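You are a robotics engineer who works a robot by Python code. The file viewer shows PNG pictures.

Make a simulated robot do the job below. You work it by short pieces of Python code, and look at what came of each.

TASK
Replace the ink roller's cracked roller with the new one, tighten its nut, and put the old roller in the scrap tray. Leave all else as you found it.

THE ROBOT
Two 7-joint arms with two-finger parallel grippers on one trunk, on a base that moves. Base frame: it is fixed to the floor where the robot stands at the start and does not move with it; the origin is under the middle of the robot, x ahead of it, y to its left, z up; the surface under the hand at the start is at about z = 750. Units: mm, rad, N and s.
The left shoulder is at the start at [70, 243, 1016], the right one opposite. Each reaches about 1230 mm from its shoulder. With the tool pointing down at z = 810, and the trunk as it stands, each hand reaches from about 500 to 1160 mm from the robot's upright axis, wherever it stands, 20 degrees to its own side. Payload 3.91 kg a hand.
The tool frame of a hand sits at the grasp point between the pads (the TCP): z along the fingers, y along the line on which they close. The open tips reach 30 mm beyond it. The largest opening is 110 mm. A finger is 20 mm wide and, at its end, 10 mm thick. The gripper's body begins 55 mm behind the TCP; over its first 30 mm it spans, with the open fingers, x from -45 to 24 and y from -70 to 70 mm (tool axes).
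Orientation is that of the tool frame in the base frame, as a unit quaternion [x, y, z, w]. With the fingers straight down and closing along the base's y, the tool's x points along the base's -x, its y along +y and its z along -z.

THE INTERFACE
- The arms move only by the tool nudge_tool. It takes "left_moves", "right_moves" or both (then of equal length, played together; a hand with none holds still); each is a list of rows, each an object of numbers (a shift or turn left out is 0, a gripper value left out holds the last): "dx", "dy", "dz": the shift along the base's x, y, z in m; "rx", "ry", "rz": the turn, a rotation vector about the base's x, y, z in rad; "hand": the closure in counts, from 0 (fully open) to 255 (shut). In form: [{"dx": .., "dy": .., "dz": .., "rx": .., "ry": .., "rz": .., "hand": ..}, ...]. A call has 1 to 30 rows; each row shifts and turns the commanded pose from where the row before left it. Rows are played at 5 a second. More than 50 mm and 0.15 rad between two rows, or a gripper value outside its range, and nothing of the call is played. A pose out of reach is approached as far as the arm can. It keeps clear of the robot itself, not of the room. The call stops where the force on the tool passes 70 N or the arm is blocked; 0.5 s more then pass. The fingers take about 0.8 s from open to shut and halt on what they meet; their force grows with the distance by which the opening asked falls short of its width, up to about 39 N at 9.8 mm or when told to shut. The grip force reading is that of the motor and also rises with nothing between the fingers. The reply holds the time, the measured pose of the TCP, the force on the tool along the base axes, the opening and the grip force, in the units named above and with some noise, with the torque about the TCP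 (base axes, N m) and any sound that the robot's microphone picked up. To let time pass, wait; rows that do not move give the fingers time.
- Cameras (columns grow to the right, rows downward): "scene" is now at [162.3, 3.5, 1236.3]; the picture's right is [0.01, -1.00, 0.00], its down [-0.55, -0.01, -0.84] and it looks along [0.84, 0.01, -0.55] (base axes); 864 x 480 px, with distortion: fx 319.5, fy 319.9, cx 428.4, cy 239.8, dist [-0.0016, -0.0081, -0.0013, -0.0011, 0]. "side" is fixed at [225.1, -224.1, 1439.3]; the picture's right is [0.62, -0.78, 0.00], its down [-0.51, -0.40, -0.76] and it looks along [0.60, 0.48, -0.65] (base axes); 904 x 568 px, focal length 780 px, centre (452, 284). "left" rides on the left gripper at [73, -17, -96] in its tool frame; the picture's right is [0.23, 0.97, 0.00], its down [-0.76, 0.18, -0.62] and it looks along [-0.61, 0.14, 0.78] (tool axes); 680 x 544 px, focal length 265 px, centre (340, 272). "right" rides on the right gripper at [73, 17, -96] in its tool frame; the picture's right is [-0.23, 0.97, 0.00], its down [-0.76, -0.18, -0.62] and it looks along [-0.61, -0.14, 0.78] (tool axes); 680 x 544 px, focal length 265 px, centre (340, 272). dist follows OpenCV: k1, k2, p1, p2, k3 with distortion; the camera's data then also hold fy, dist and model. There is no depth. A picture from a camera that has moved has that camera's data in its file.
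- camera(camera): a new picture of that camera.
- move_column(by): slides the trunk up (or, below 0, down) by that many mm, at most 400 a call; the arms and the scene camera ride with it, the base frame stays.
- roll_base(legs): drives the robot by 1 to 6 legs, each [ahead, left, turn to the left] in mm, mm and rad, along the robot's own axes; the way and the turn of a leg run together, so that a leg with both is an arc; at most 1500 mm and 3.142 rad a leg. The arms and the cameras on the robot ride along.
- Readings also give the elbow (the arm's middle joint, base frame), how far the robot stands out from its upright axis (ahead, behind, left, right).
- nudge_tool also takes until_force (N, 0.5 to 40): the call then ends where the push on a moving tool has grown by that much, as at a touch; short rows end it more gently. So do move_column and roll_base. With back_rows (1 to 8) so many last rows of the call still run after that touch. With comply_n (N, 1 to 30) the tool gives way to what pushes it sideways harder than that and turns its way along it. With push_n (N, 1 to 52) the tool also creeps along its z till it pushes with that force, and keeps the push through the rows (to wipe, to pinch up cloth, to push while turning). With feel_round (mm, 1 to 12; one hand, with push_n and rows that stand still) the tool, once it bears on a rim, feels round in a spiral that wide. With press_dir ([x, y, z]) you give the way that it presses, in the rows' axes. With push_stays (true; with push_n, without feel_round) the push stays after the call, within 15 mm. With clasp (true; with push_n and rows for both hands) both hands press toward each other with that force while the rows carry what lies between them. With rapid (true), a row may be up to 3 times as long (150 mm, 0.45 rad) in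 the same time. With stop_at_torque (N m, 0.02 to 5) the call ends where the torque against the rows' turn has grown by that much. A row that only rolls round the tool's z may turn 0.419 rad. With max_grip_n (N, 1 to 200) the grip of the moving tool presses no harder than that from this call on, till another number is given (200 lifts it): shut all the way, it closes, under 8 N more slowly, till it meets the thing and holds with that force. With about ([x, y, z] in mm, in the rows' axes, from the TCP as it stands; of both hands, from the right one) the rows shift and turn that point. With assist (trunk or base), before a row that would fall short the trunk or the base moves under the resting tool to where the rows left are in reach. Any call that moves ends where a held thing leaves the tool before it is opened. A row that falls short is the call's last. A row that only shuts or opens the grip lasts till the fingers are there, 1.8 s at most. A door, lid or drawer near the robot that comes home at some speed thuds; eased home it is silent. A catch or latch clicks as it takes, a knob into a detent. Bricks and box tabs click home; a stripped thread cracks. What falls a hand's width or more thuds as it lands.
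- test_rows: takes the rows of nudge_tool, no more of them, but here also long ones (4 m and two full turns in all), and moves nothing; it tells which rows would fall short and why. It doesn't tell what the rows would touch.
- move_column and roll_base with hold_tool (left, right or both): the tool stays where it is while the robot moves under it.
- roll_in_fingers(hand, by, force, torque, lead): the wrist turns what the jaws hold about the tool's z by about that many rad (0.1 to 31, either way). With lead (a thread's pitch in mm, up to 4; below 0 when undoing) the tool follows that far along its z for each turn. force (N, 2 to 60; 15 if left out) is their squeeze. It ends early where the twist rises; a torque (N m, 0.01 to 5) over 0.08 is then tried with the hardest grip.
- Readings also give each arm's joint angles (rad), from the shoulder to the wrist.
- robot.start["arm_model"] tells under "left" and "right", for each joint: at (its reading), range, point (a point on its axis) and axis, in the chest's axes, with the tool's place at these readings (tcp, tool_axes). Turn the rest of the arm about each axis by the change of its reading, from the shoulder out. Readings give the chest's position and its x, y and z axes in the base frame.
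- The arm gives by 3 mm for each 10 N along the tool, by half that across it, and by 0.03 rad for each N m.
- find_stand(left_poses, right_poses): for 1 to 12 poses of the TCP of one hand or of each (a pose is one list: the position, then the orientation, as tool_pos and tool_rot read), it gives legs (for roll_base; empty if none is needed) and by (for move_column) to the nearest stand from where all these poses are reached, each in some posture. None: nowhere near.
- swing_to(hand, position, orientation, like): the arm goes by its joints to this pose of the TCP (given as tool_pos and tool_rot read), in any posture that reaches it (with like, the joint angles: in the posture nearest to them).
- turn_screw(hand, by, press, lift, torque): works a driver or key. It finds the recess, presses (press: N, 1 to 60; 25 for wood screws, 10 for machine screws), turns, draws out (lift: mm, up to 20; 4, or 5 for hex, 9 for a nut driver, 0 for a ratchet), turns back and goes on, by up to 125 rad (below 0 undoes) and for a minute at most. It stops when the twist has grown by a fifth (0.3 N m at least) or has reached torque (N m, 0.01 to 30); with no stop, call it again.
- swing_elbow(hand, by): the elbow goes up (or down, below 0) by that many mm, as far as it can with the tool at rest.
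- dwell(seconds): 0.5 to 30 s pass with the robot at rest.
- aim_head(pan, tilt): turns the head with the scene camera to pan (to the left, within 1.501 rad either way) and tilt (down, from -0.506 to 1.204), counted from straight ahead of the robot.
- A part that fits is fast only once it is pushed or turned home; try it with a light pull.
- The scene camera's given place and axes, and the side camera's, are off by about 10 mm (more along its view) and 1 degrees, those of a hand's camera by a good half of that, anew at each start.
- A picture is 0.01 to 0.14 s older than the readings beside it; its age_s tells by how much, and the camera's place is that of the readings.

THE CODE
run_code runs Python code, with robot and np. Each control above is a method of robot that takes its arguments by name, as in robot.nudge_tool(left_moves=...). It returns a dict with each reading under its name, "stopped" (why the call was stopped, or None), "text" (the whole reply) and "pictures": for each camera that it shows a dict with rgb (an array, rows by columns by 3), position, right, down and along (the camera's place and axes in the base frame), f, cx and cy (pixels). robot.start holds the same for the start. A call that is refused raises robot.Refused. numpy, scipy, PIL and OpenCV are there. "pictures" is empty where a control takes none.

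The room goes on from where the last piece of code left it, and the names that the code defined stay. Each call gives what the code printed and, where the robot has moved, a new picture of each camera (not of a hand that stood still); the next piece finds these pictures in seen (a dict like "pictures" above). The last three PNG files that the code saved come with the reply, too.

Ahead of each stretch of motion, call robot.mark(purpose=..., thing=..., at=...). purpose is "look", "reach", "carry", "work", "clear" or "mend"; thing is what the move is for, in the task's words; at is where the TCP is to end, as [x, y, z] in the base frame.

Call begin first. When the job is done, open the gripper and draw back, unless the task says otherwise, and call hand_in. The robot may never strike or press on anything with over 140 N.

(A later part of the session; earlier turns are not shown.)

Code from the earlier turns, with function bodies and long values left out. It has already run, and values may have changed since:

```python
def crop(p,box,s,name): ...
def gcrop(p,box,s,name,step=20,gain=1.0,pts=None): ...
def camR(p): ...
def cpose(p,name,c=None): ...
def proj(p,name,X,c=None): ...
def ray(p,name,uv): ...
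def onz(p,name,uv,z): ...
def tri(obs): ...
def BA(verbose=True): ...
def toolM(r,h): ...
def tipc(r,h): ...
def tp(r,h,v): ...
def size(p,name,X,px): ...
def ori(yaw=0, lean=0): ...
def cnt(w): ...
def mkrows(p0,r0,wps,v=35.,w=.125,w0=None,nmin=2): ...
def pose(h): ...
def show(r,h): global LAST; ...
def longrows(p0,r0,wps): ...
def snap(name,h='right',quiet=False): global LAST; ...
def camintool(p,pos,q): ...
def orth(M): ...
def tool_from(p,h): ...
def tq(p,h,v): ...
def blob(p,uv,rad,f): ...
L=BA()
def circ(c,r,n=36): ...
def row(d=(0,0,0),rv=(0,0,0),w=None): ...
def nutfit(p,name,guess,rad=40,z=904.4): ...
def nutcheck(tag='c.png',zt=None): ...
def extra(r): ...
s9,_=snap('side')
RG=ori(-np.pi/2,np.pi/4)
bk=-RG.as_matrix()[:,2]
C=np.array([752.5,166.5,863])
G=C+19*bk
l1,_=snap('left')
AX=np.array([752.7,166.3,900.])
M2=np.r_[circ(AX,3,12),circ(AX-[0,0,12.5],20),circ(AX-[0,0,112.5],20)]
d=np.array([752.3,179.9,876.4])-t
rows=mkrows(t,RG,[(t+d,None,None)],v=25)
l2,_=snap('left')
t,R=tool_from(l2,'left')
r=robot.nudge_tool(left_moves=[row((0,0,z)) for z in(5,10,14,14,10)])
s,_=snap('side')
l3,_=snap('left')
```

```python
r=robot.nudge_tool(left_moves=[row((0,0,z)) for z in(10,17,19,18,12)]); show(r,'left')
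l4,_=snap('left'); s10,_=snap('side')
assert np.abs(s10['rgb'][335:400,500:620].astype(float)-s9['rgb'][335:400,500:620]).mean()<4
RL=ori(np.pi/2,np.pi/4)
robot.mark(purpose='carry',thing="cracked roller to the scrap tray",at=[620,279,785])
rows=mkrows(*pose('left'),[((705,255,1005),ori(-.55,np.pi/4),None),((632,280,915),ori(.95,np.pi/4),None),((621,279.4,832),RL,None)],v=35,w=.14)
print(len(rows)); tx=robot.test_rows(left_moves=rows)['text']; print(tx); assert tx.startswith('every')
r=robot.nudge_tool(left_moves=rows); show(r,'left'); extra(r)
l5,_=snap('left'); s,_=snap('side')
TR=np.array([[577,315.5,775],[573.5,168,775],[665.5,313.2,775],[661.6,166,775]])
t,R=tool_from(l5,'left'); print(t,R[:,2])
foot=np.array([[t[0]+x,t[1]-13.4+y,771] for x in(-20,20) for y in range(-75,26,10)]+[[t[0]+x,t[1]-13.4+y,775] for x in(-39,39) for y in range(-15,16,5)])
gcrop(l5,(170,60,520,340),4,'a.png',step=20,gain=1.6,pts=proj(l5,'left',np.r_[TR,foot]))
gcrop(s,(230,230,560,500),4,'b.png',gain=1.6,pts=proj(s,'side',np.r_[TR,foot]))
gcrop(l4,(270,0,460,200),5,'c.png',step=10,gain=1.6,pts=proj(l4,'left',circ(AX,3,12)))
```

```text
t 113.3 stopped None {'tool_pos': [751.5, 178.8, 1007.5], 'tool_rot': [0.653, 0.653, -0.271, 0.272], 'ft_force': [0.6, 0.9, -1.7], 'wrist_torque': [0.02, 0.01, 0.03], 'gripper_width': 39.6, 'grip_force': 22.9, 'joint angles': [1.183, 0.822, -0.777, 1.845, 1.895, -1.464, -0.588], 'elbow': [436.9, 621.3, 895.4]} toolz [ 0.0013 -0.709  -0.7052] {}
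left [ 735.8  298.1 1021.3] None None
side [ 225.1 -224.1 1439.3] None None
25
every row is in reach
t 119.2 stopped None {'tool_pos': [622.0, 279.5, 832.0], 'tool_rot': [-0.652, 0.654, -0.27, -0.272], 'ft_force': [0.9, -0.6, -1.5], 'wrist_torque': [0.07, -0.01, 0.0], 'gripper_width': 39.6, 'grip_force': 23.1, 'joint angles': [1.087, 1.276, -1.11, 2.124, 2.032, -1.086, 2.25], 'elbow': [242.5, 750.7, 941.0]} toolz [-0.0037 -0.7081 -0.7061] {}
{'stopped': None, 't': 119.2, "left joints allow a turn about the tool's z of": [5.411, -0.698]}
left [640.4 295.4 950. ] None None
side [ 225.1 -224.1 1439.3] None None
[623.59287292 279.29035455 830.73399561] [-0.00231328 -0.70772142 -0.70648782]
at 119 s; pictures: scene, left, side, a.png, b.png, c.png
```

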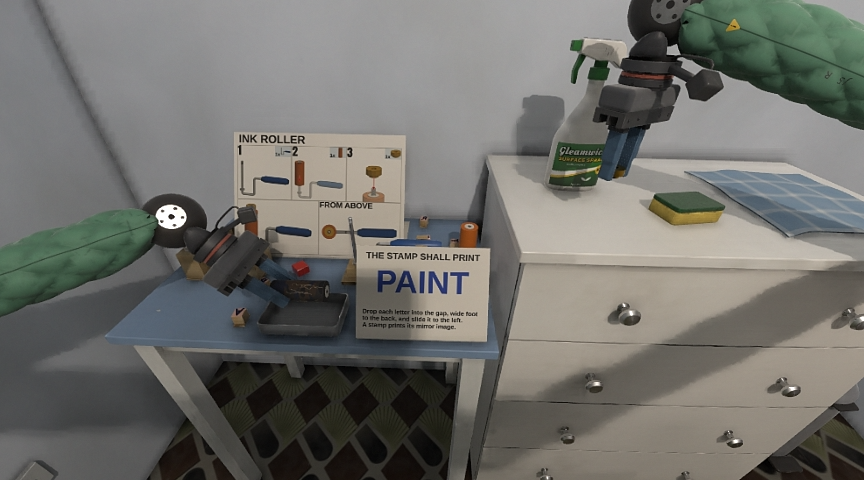

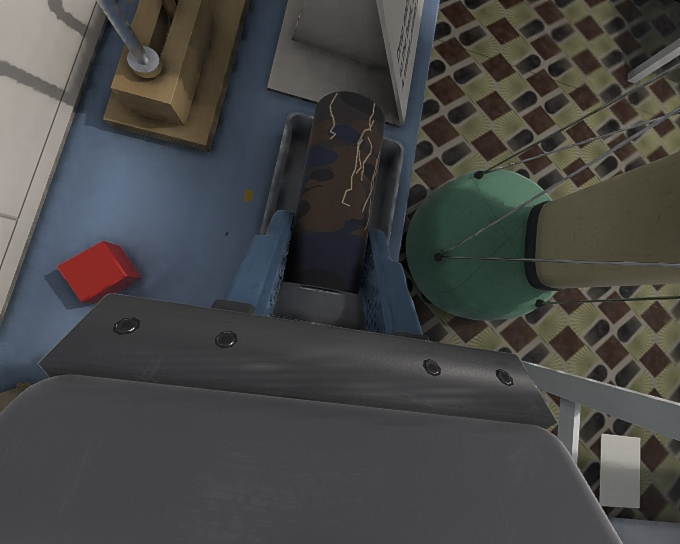

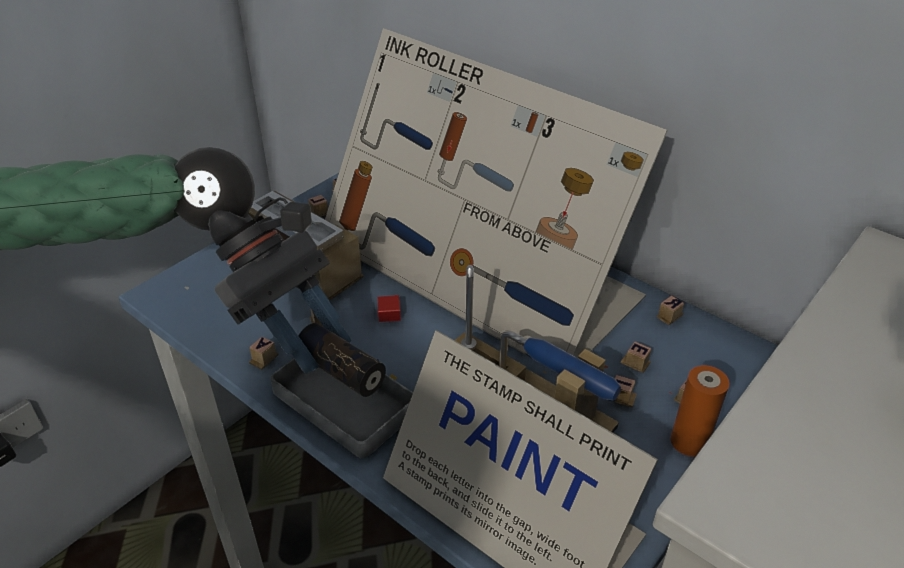

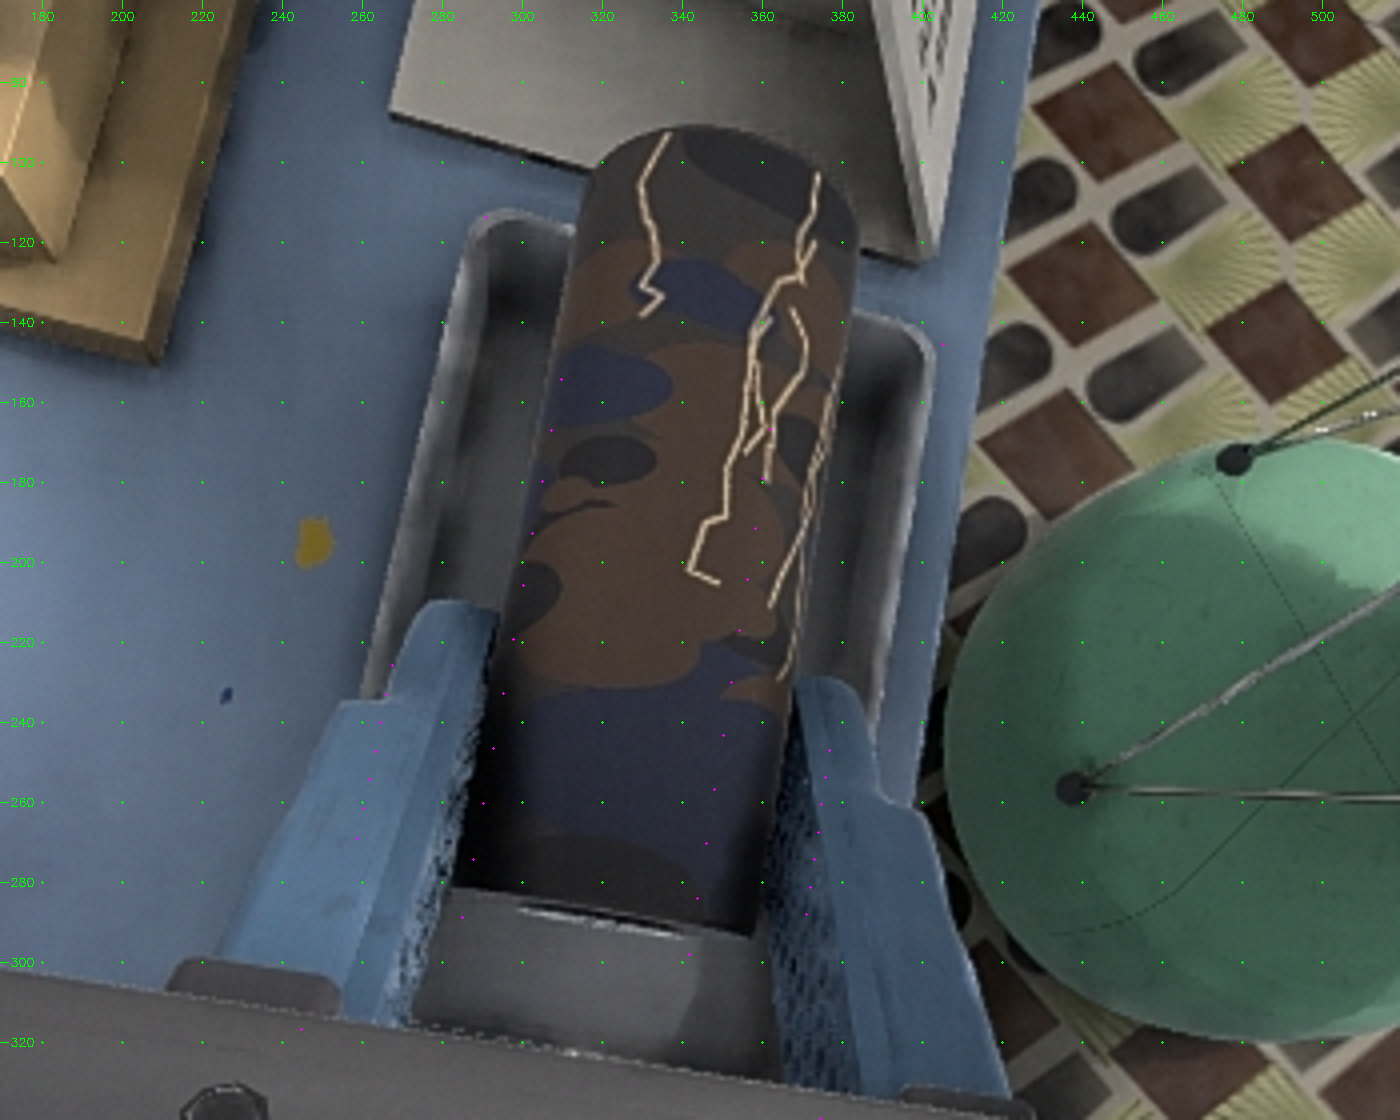

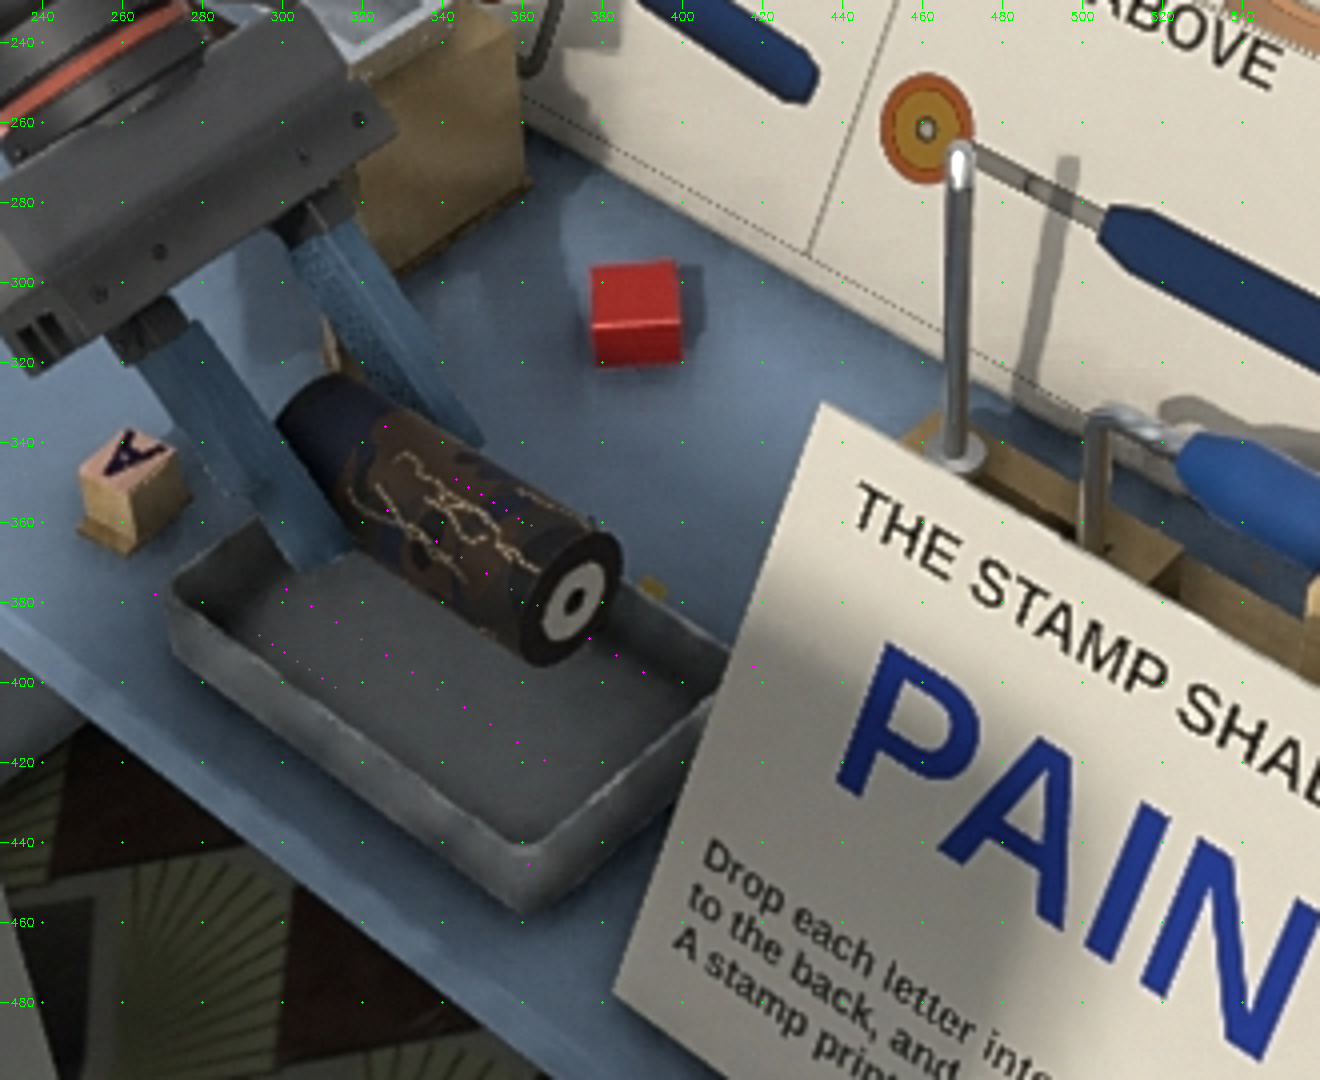

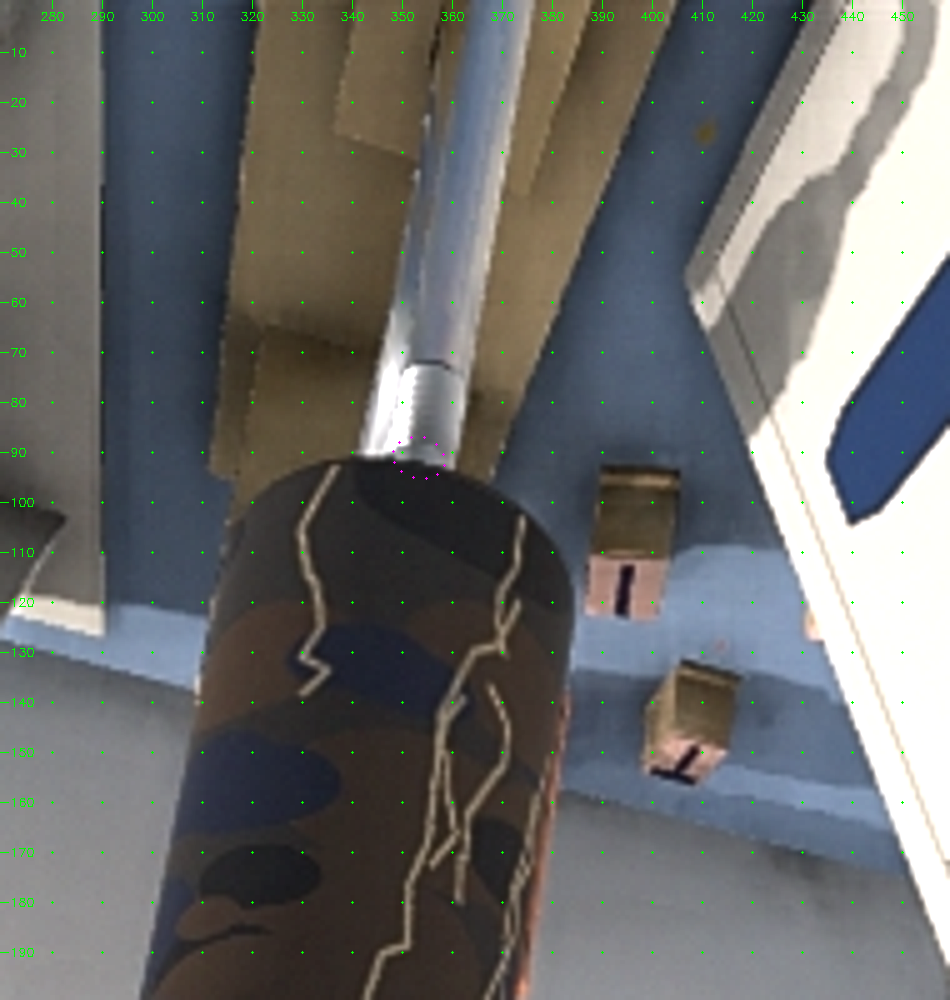

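```python
r=robot.nudge_tool(left_moves=[row((-.5,-1.5,-10)),row((-.3,-1,-16)),row((0,0,-11))]); show(r,'left')
r=robot.nudge_tool(left_moves=[row((0,0,-2.2))]*7,until_force=3); show(r,'left'); extra(r)
l6,_=snap('left'); s,_=snap('side'); sc,_=snap('scene')
gcrop(l6,(170,60,520,340),3,'a.png',step=20,gain=1.6)
gcrop(s,(230,280,450,480),4,'b.png',gain=1.8)
gcrop(sc,(190,250,370,350),6,'c.png',gain=1.6)
```

```text
t 120.2 stopped None {'tool_pos': [622.0, 277.7, 795.4], 'tool_rot': [-0.652, 0.654, -0.27, -0.272], 'ft_force': [0.0, 0.1, -0.7], 'wrist_torque': [0.03, 0.0, 0.03], 'gripper_width': 39.6, 'grip_force': 23.5, 'joint angles': [1.038, 1.267, -1.129, 2.115, 1.998, -1.045, 2.22], 'elbow': [242.4, 748.9, 931.7]} toolz [-0.0037 -0.7081 -0.7061] {}
t 121.9 stopped stopped in row 6 (left hand): the force on the tool changed by as much as was asked; the commanded pose now lies on the row's line, as far along as the tool got {'tool_pos': [620.8, 277.2, 787.2], 'tool_rot': [-0.652, 0.654, -0.27, -0.271], 'ft_force': [0.6, -0.8, -2.1], 'wrist_torque': [0.01, -0.01, 0.0], 'gripper_width': 39.6, 'grip_force': 23.8, 'joint angles': [1.026, 1.265, -1.133, 2.114, 1.991, -1.037, 2.211], 'elbow': [241.4, 749.8, 927.8]} toolz [-0.0024 -0.7071 -0.7071] {}
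{'stopped': "stopped in row 6 (left hand): the force on the tool changed by as much as was asked; the commanded pose now lies on the row's line, as far along as the tool got", 't': 121.9, "left joints allow a turn about the tool's z of": [5.236, -0.698], 'stopped in row 6 (left hand)': "the force on the tool changed by as much as was asked; the commanded pose now lies on the row's line, as far along as the tool got"}
left [639.7 294.3 903.8] None None
side [ 225.1 -224.1 1439.3] None None
scene [ 161.5    1.7 1237.2] None None
at 122 s; pictures: scene, left, side, a.png, b.png, c.png
```

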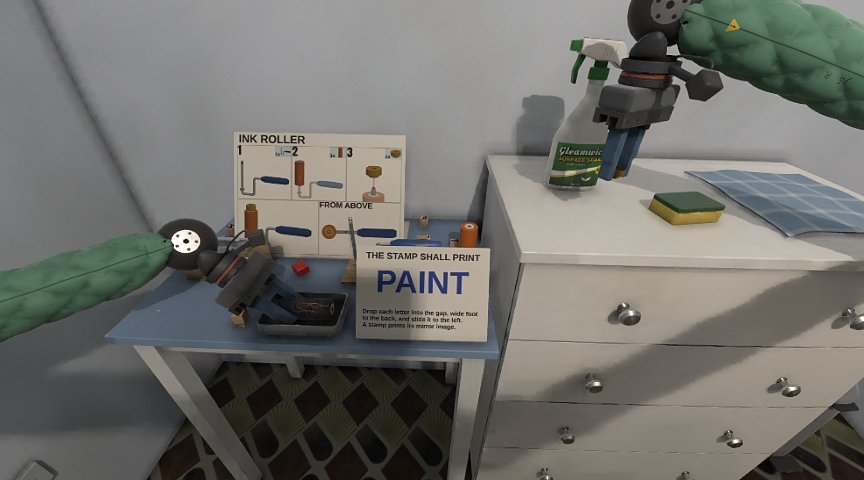

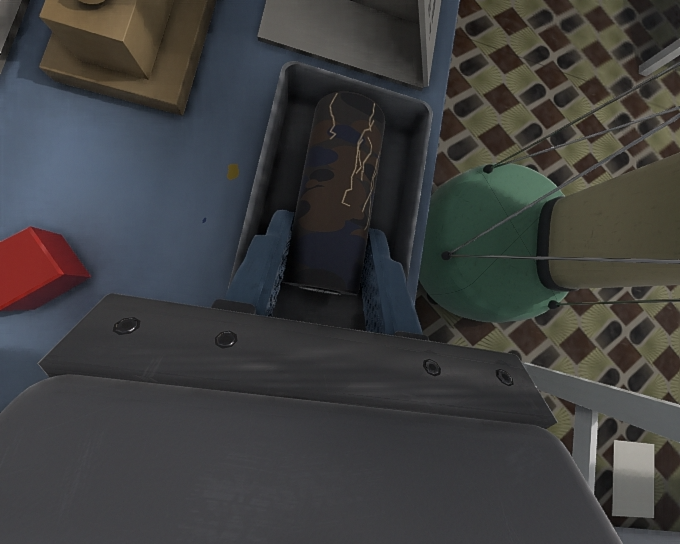

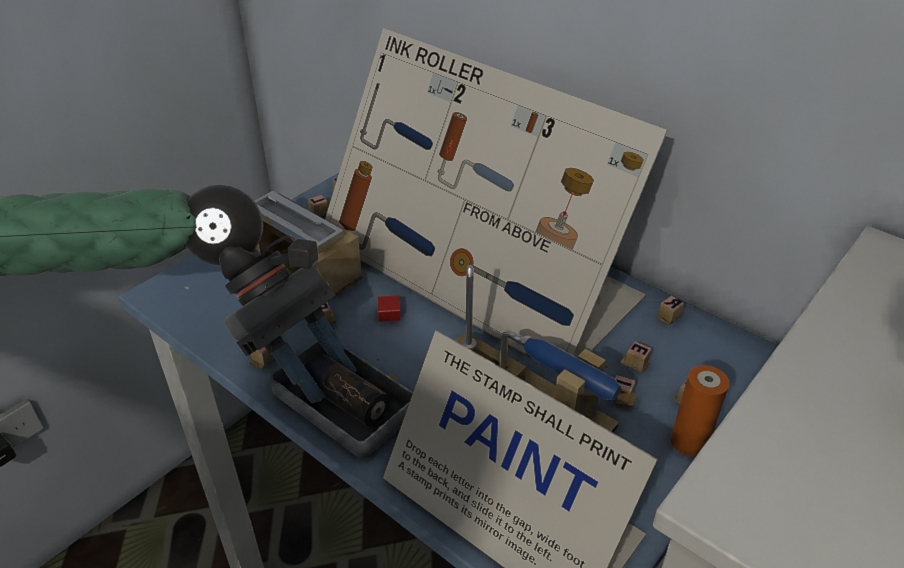

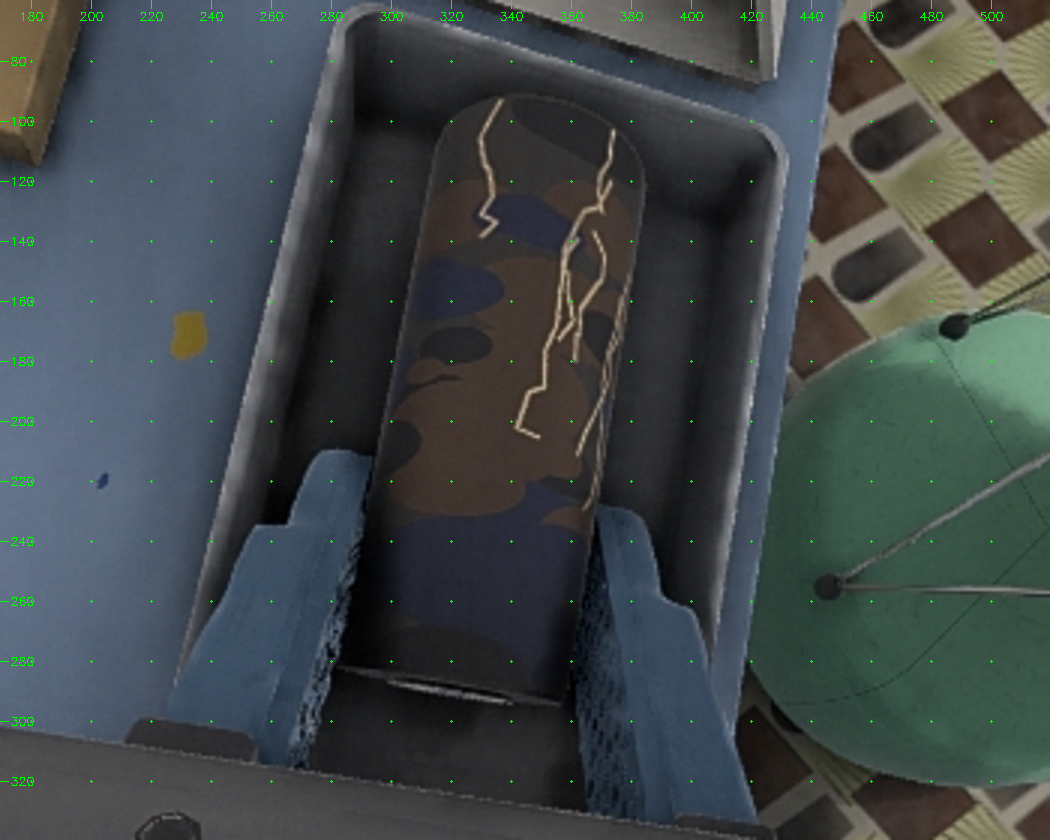

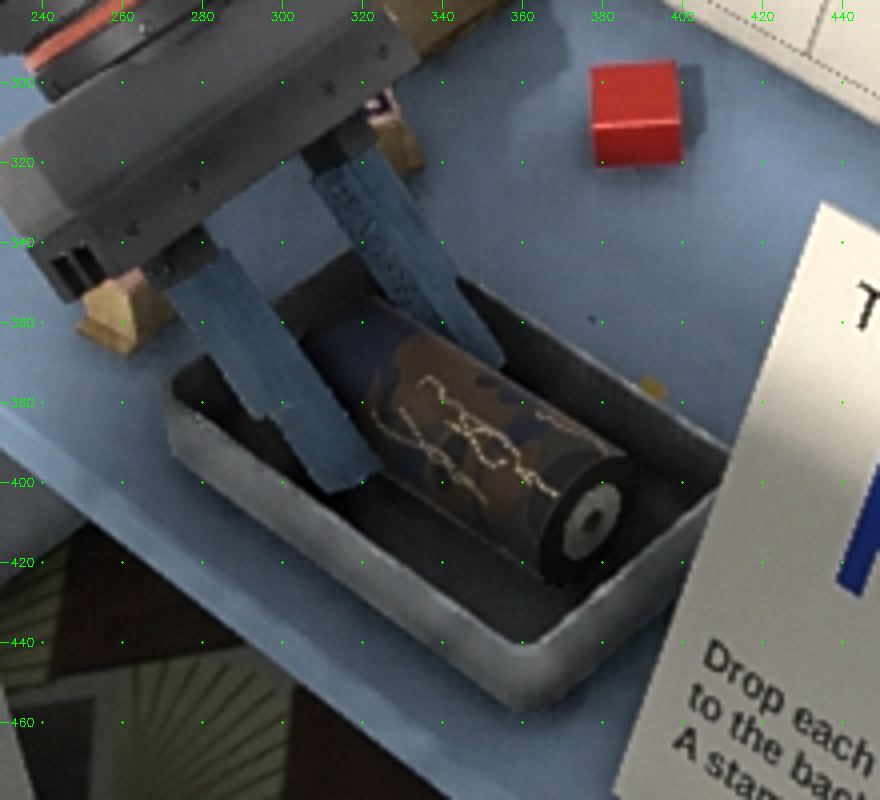

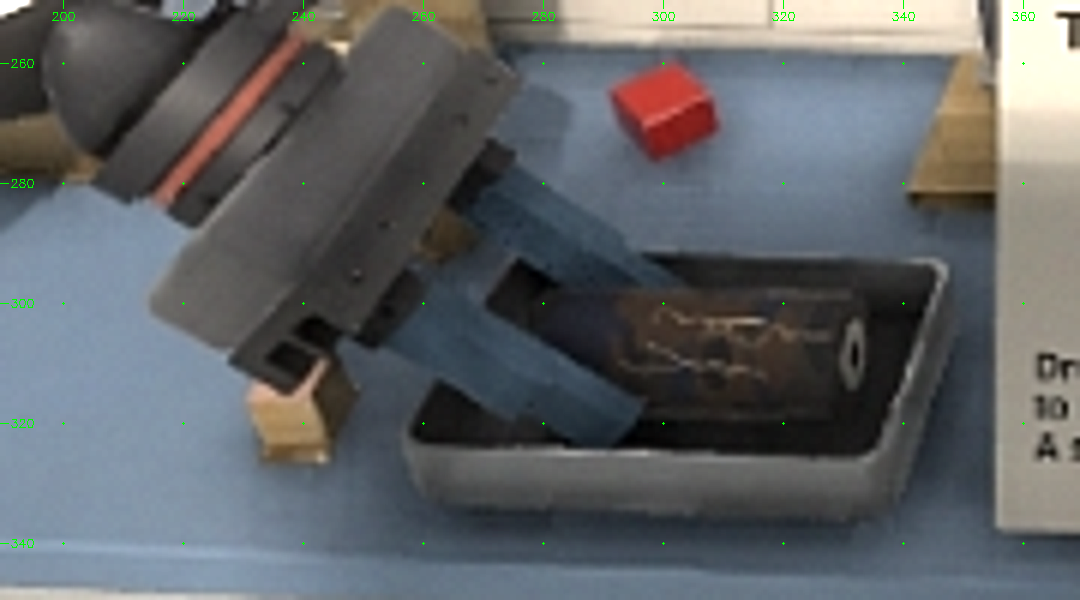

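```python
robot.mark(purpose='clear',thing="cracked roller in the scrap tray",at=[621,277,940])
r=robot.nudge_tool(left_moves=[row(w=49)]); show(r,'left')
assert r['left_gripper_width']>45
r=robot.move_column(by=150); show(r,'left'); print(r['right_tool_pos'],r['chest position'])
LEAN=.3; RN=ori(-np.pi/2,LEAN); bn=-RN.as_matrix()[:,2]
GN=np.array([813,-90.6,818.5])+15*bn
robot.mark(purpose='reach',thing="new roller",at=GN.round().tolist())
rows=mkrows(*pose('left'),[((715,160,1005),ori(.35,.6),None),((805,-55,985),ori(-1.15,.36),60),(GN+[0,0,78],RN,60)],w0=49,v=35,w=.14)
print(len(rows)); tx=robot.test_rows(left_moves=rows)['text']; print(tx); assert tx.startswith('every')
r=robot.nudge_tool(left_moves=rows); show(r,'left'); extra(r)
l7,_=snap('left'); t,R=tool_from(l7,'left'); print(t,R[:,2])
NW=L['new']; M3=np.r_[circ(NW,20),circ(NW,4,12),circ(NW-[0,0,100],20)]
gcrop(l7,(250,100,440,290),6,'a.png',step=10,gain=1.8,pts=proj(l7,'left',M3))
```

```text
t 122.5 stopped None {'tool_pos': [620.6, 276.7, 786.7], 'tool_rot': [-0.652, 0.654, -0.27, -0.272], 'ft_force': [-0.8, 0.5, -0.4], 'mean force': [0.18, 0.1, -0.45], 'wrist_torque': [-0.02, 0.01, 0.01], 'gripper_width': 49.3, 'grip_force': 0.0, 'joint angles': [1.026, 1.265, -1.133, 2.114, 1.991, -1.035, 2.213], 'elbow': [245.1, 747.4, 928.7]} toolz [-0.0037 -0.7081 -0.7061] {}
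t 124.8 stopped None {'tool_pos': [621.6, 277.2, 936.3], 'tool_rot': [-0.652, 0.654, -0.27, -0.272], 'ft_force': [-0.3, -0.7, 0.4], 'wrist_torque': [-0.02, -0.02, 0.02], 'gripper_width': 49.3, 'grip_force': 0.1, 'joint angles': [1.028, 1.267, -1.134, 2.115, 1.993, -1.037, 2.213], 'elbow': [246.3, 747.0, 1079.8]} toolz [-0.0037 -0.7081 -0.7061] {}
[659.1, -285.3, 1214.6] [9.8, 1.4, 1165.9]
25
every row is in reach
t 130.8 stopped None {'tool_pos': [812.3, -86.3, 911.5], 'tool_rot': [0.7, 0.698, -0.108, 0.104], 'ft_force': [-0.1, 0.1, 0.1], 'wrist_torque': [0.01, -0.01, 0.01], 'gripper_width': 58.5, 'grip_force': 0.0, 'joint angles': [1.309, 0.384, -1.333, 1.585, 1.447, -1.428, -0.419], 'elbow': [571.9, 412.4, 1041.0]} toolz [-0.006  -0.2965 -0.955 ] {}
{'stopped': None, 't': 130.8, "left joints allow a turn about the tool's z of": [2.443, -3.491]}
left [797.2  13.9 979. ] None None
[813.10300043 -84.16311727 909.02072015] [-0.00674043 -0.29519918 -0.95541196]
at 131 s; pictures: scene, right, left, side, a.png
```

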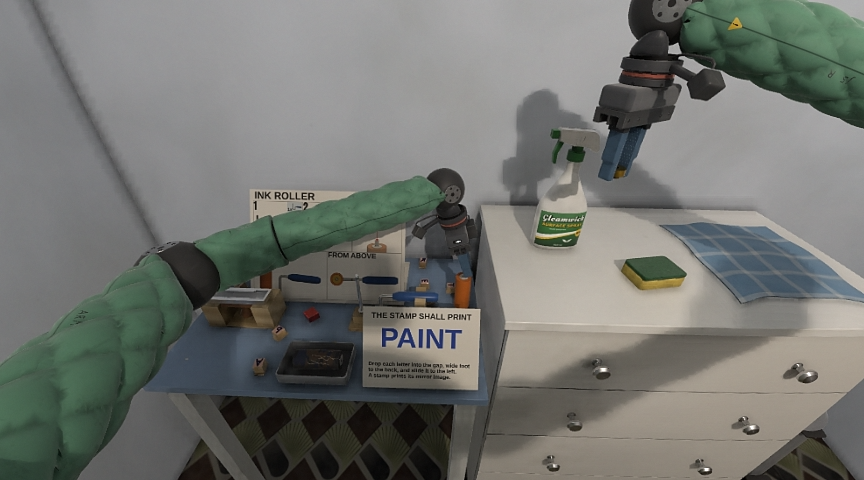

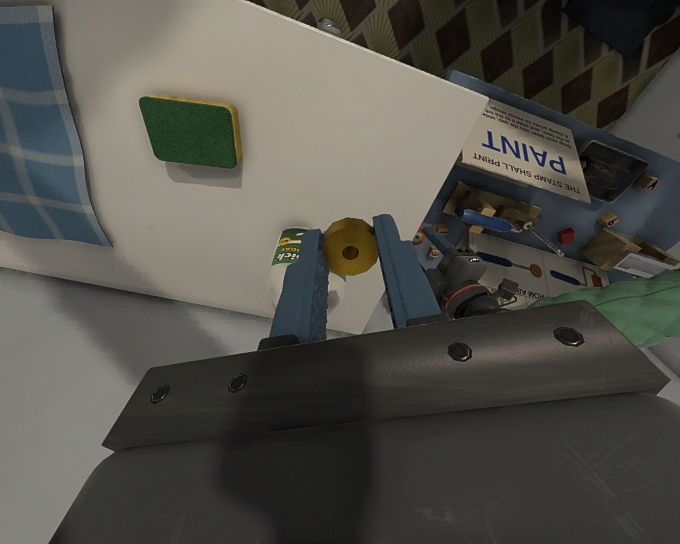

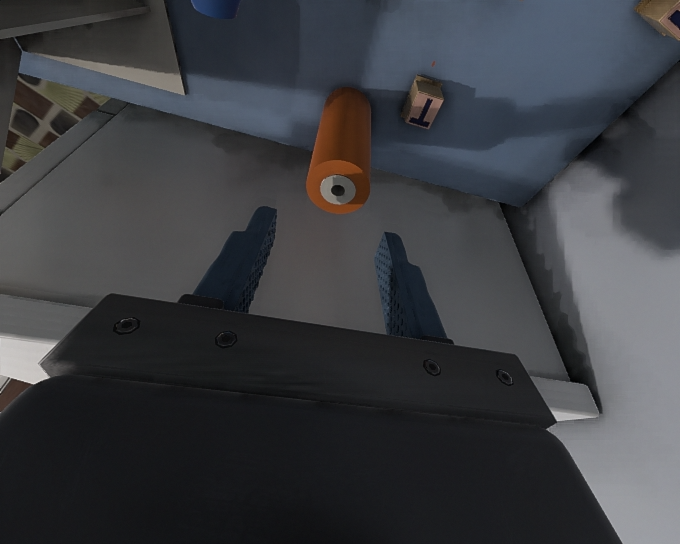

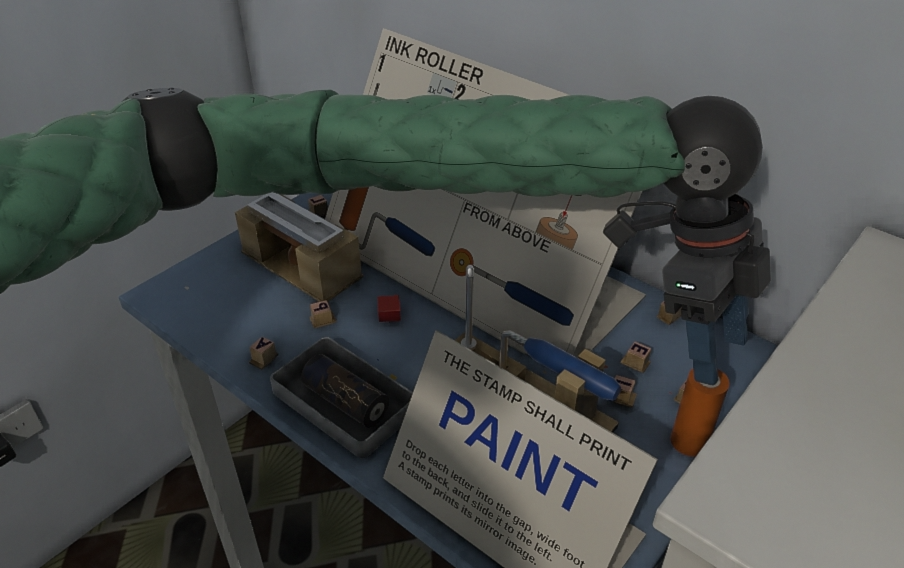

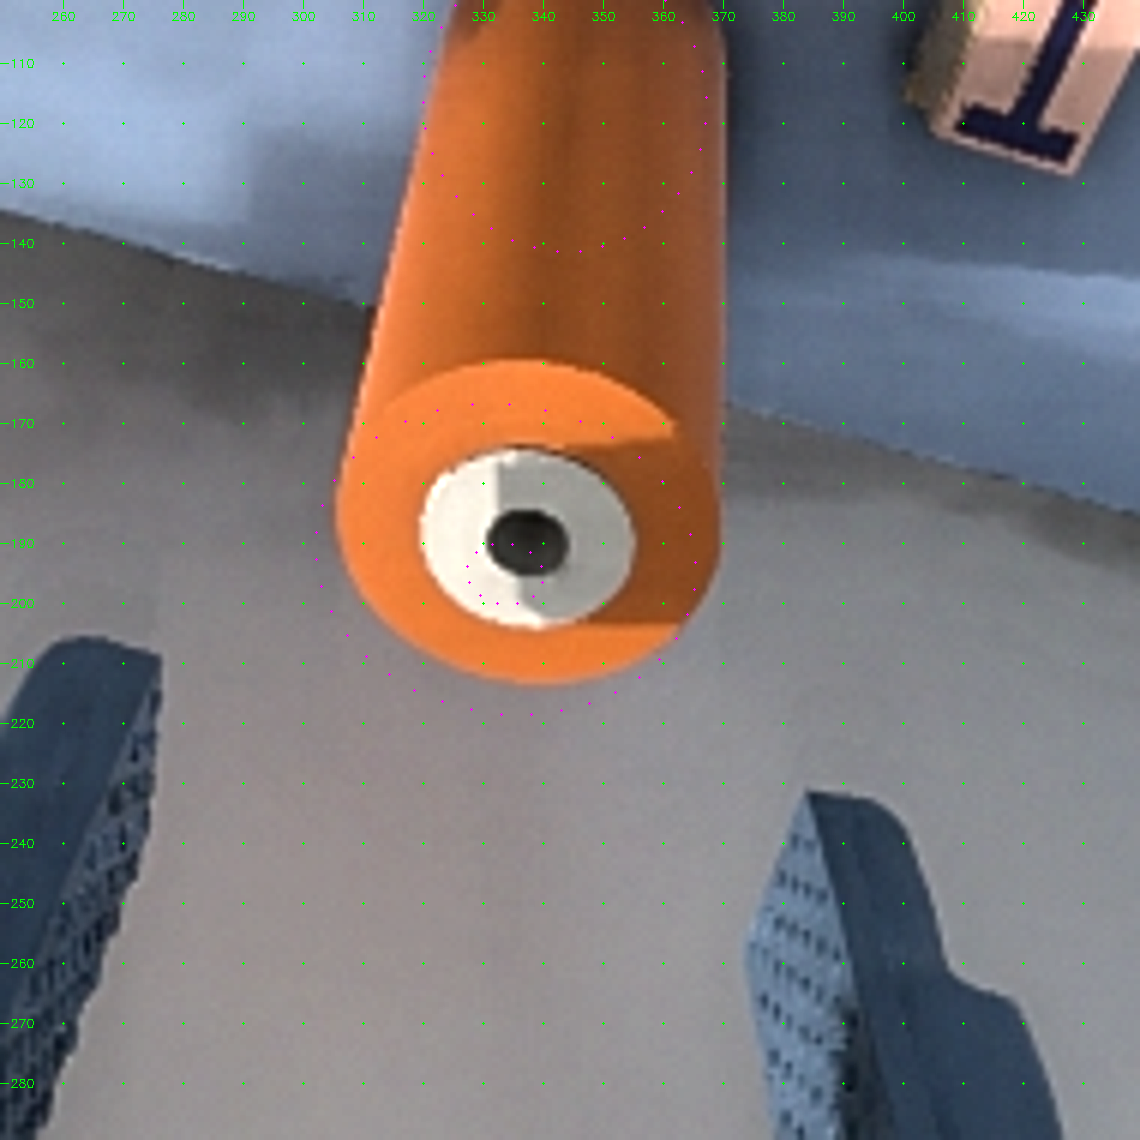

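```python
X=onz(l7,'left',(337.4,189.9),849.3-1.3); rel=X-t; print(rel)
d=rel+[0,0,-30.7]+15*bn; print(d)
r=robot.nudge_tool(left_moves=mkrows(t,RN,[(t+d*[.8,.8,.4],None,None),(t+d,None,None)],v=26)); show(r,'left')
l8,_=snap('left'); t8,R8=tool_from(l8,'left'); print(t8,R8[:,2])
def rollerpts(p,d=15,g=30,off=(0,0,0)):
    c=tq(p,'left',(0,0,d))+off; return np.r_[circ(c+[0,0,g],20),circ(c+[0,0,g+.7],4,12),circ(c+[0,0,g-100],20)]
gcrop(l8,(250,120,440,320),6,'a.png',step=10,gain=1.8,pts=proj(l8,'left',rollerpts(l8)))
```

```text
[  1.35854634  -2.16001321 -61.02072015]
[  1.35854634   2.27278989 -77.39067282]
t 132.2 stopped None {'tool_pos': [813.4, -83.6, 835.2], 'tool_rot': [0.699, 0.699, -0.107, 0.103], 'ft_force': [1.2, 1.2, 0.5], 'wrist_torque': [-0.02, 0.01, 0.02], 'gripper_width': 58.5, 'grip_force': 0.1, 'joint angles': [1.243, 0.384, -1.377, 1.553, 1.393, -1.353, -0.454], 'elbow': [557.6, 412.1, 1004.1]} toolz [-0.0056 -0.2938 -0.9559] {}
left [797.5  14.6 901.7] None None
[813.38978777 -83.50026323 831.76979909] [-0.00686133 -0.2956937  -0.95525816]
at 132 s; pictures: scene, left, side, a.png
```

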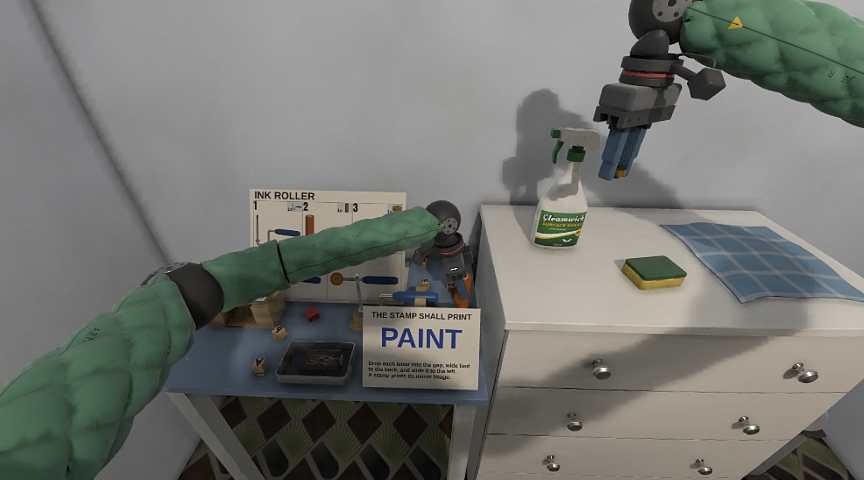

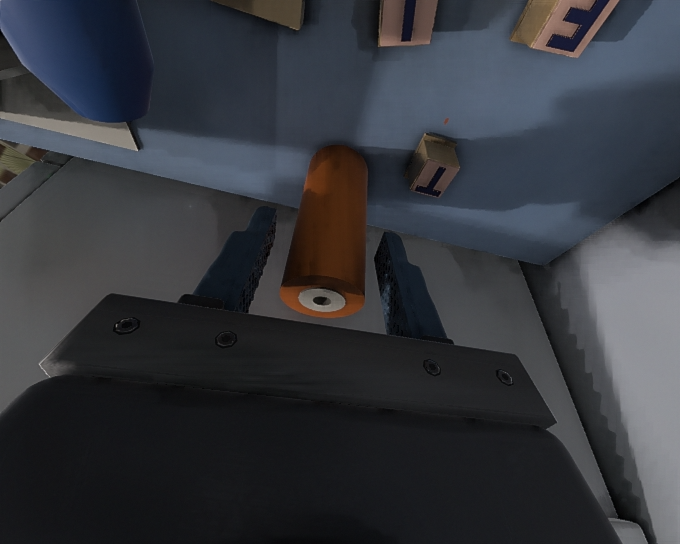

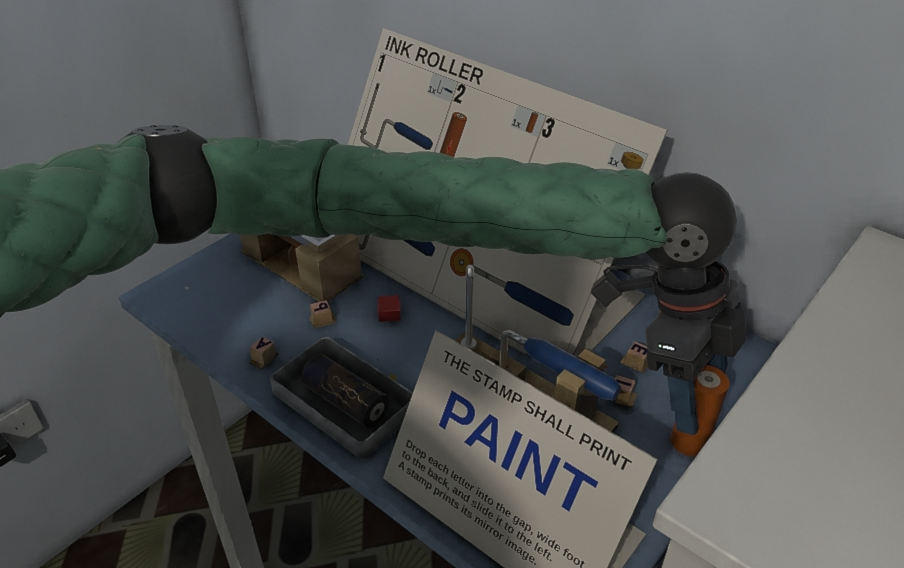

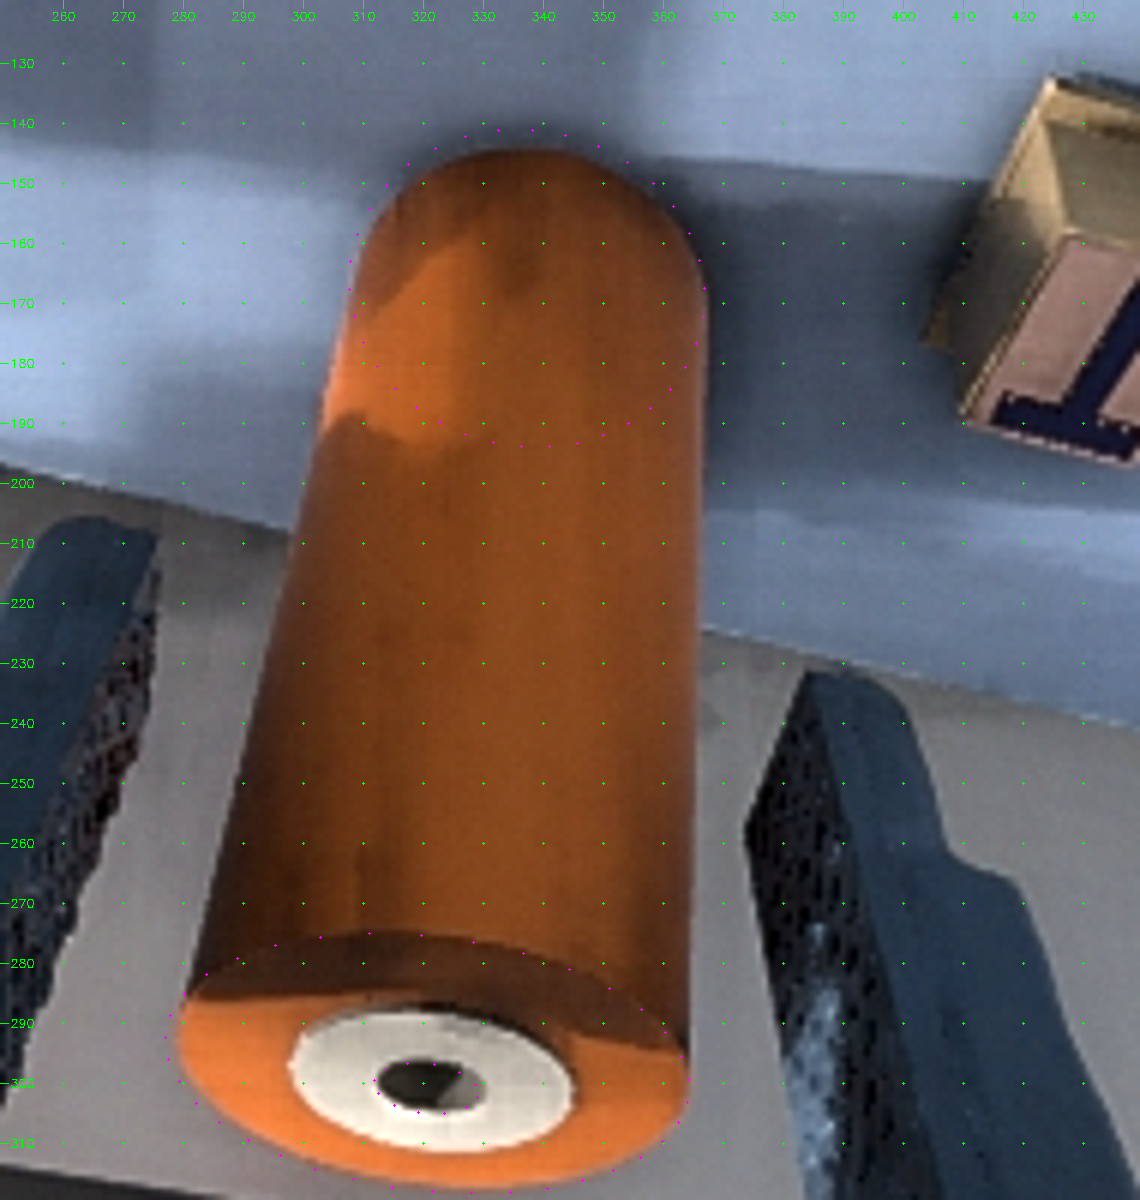

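```python
r=robot.nudge_tool(left_moves=[row(w=0)],max_grip_n=36); show(r,'left')
assert 35<r['left_gripper_width']<42
robot.mark(purpose='carry',thing="new roller to the axle",at=[752,171,872])
p0,r0=pose('left')
rows=mkrows(p0,r0,[(p0+[0,1,70],None,None),((805,-55,985),None,None),((765,110,1018),None,None),((752.5,170.7,1008),None,None),((752.5,170.7,996),None,None)],v=34)
print(len(rows))
r=robot.nudge_tool(left_moves=rows); show(r,'left'); extra(r)
l10,_=snap('left'); s11,_=snap('side'); rr,_=snap('right'); t,R=tool_from(l10,'left'); print(t,R[:,2])
gcrop(l10,(270,60,420,320),5,'a.png',step=10,gain=1.6,pts=proj(l10,'left',np.r_[rollerpts(l10),[tq(l10,'left',(0,0,15))+[0,0,-k] for k in range(70,200,6)]]))
gcrop(s11,(430,170,520,300),9,'b.png',step=10,gain=1.8,pts=proj(s11,'side',np.r_[circ(AX+[0,0,12],20),circ(AX+[0,0,110],20),circ(AX,3,12)]))
gcrop(rr,(500,200,640,320),8,'c.png',step=10,gain=1.8,pts=proj(rr,'right',np.r_[circ(AX+[0,0,12],20),circ(AX+[0,0,110],20),[AX-[0,0,k] for k in range(0,110,10)]]))
```

```text
t 133.0 stopped None {'tool_pos': [813.5, -84.0, 835.6], 'tool_rot': [0.699, 0.699, -0.108, 0.102], 'ft_force': [-0.5, 1.3, 1.4], 'mean force': [-0.2, 0.06, 0.9], 'wrist_torque': [-0.02, 0.01, -0.01], 'gripper_width': 39.6, 'grip_force': 39.3, 'joint angles': [1.243, 0.382, -1.377, 1.552, 1.395, -1.356, -0.454], 'elbow': [561.5, 412.3, 1005.3]} toolz [-0.0084 -0.2938 -0.9558] {}
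14
t 136.3 stopped None {'tool_pos': [754.2, 170.6, 993.1], 'tool_rot': [0.699, 0.699, -0.109, 0.102], 'ft_force': [-0.4, 0.4, -2.2], 'wrist_torque': [0.02, -0.01, -0.05], 'gripper_width': 39.6, 'grip_force': 38.9, 'joint angles': [1.319, 0.834, -1.213, 1.881, 1.62, -1.525, -0.555], 'elbow': [448.2, 618.2, 1081.1]} toolz [-0.0098 -0.2951 -0.9554] {}
{'stopped': None, 't': 136.3, "left joints allow a turn about the tool's z of": [2.443, -3.491]}
left [ 738.   268.7 1062.8] None None
side [ 225.1 -224.1 1439.3] None None
right [ 586.6 -306.8 1310.4] None None
[753.92459071 170.67655756 992.77006252] [-0.00724498 -0.29482945 -0.95552243]
at 136 s; pictures: scene, left, side, a.png, b.png, c.png
```

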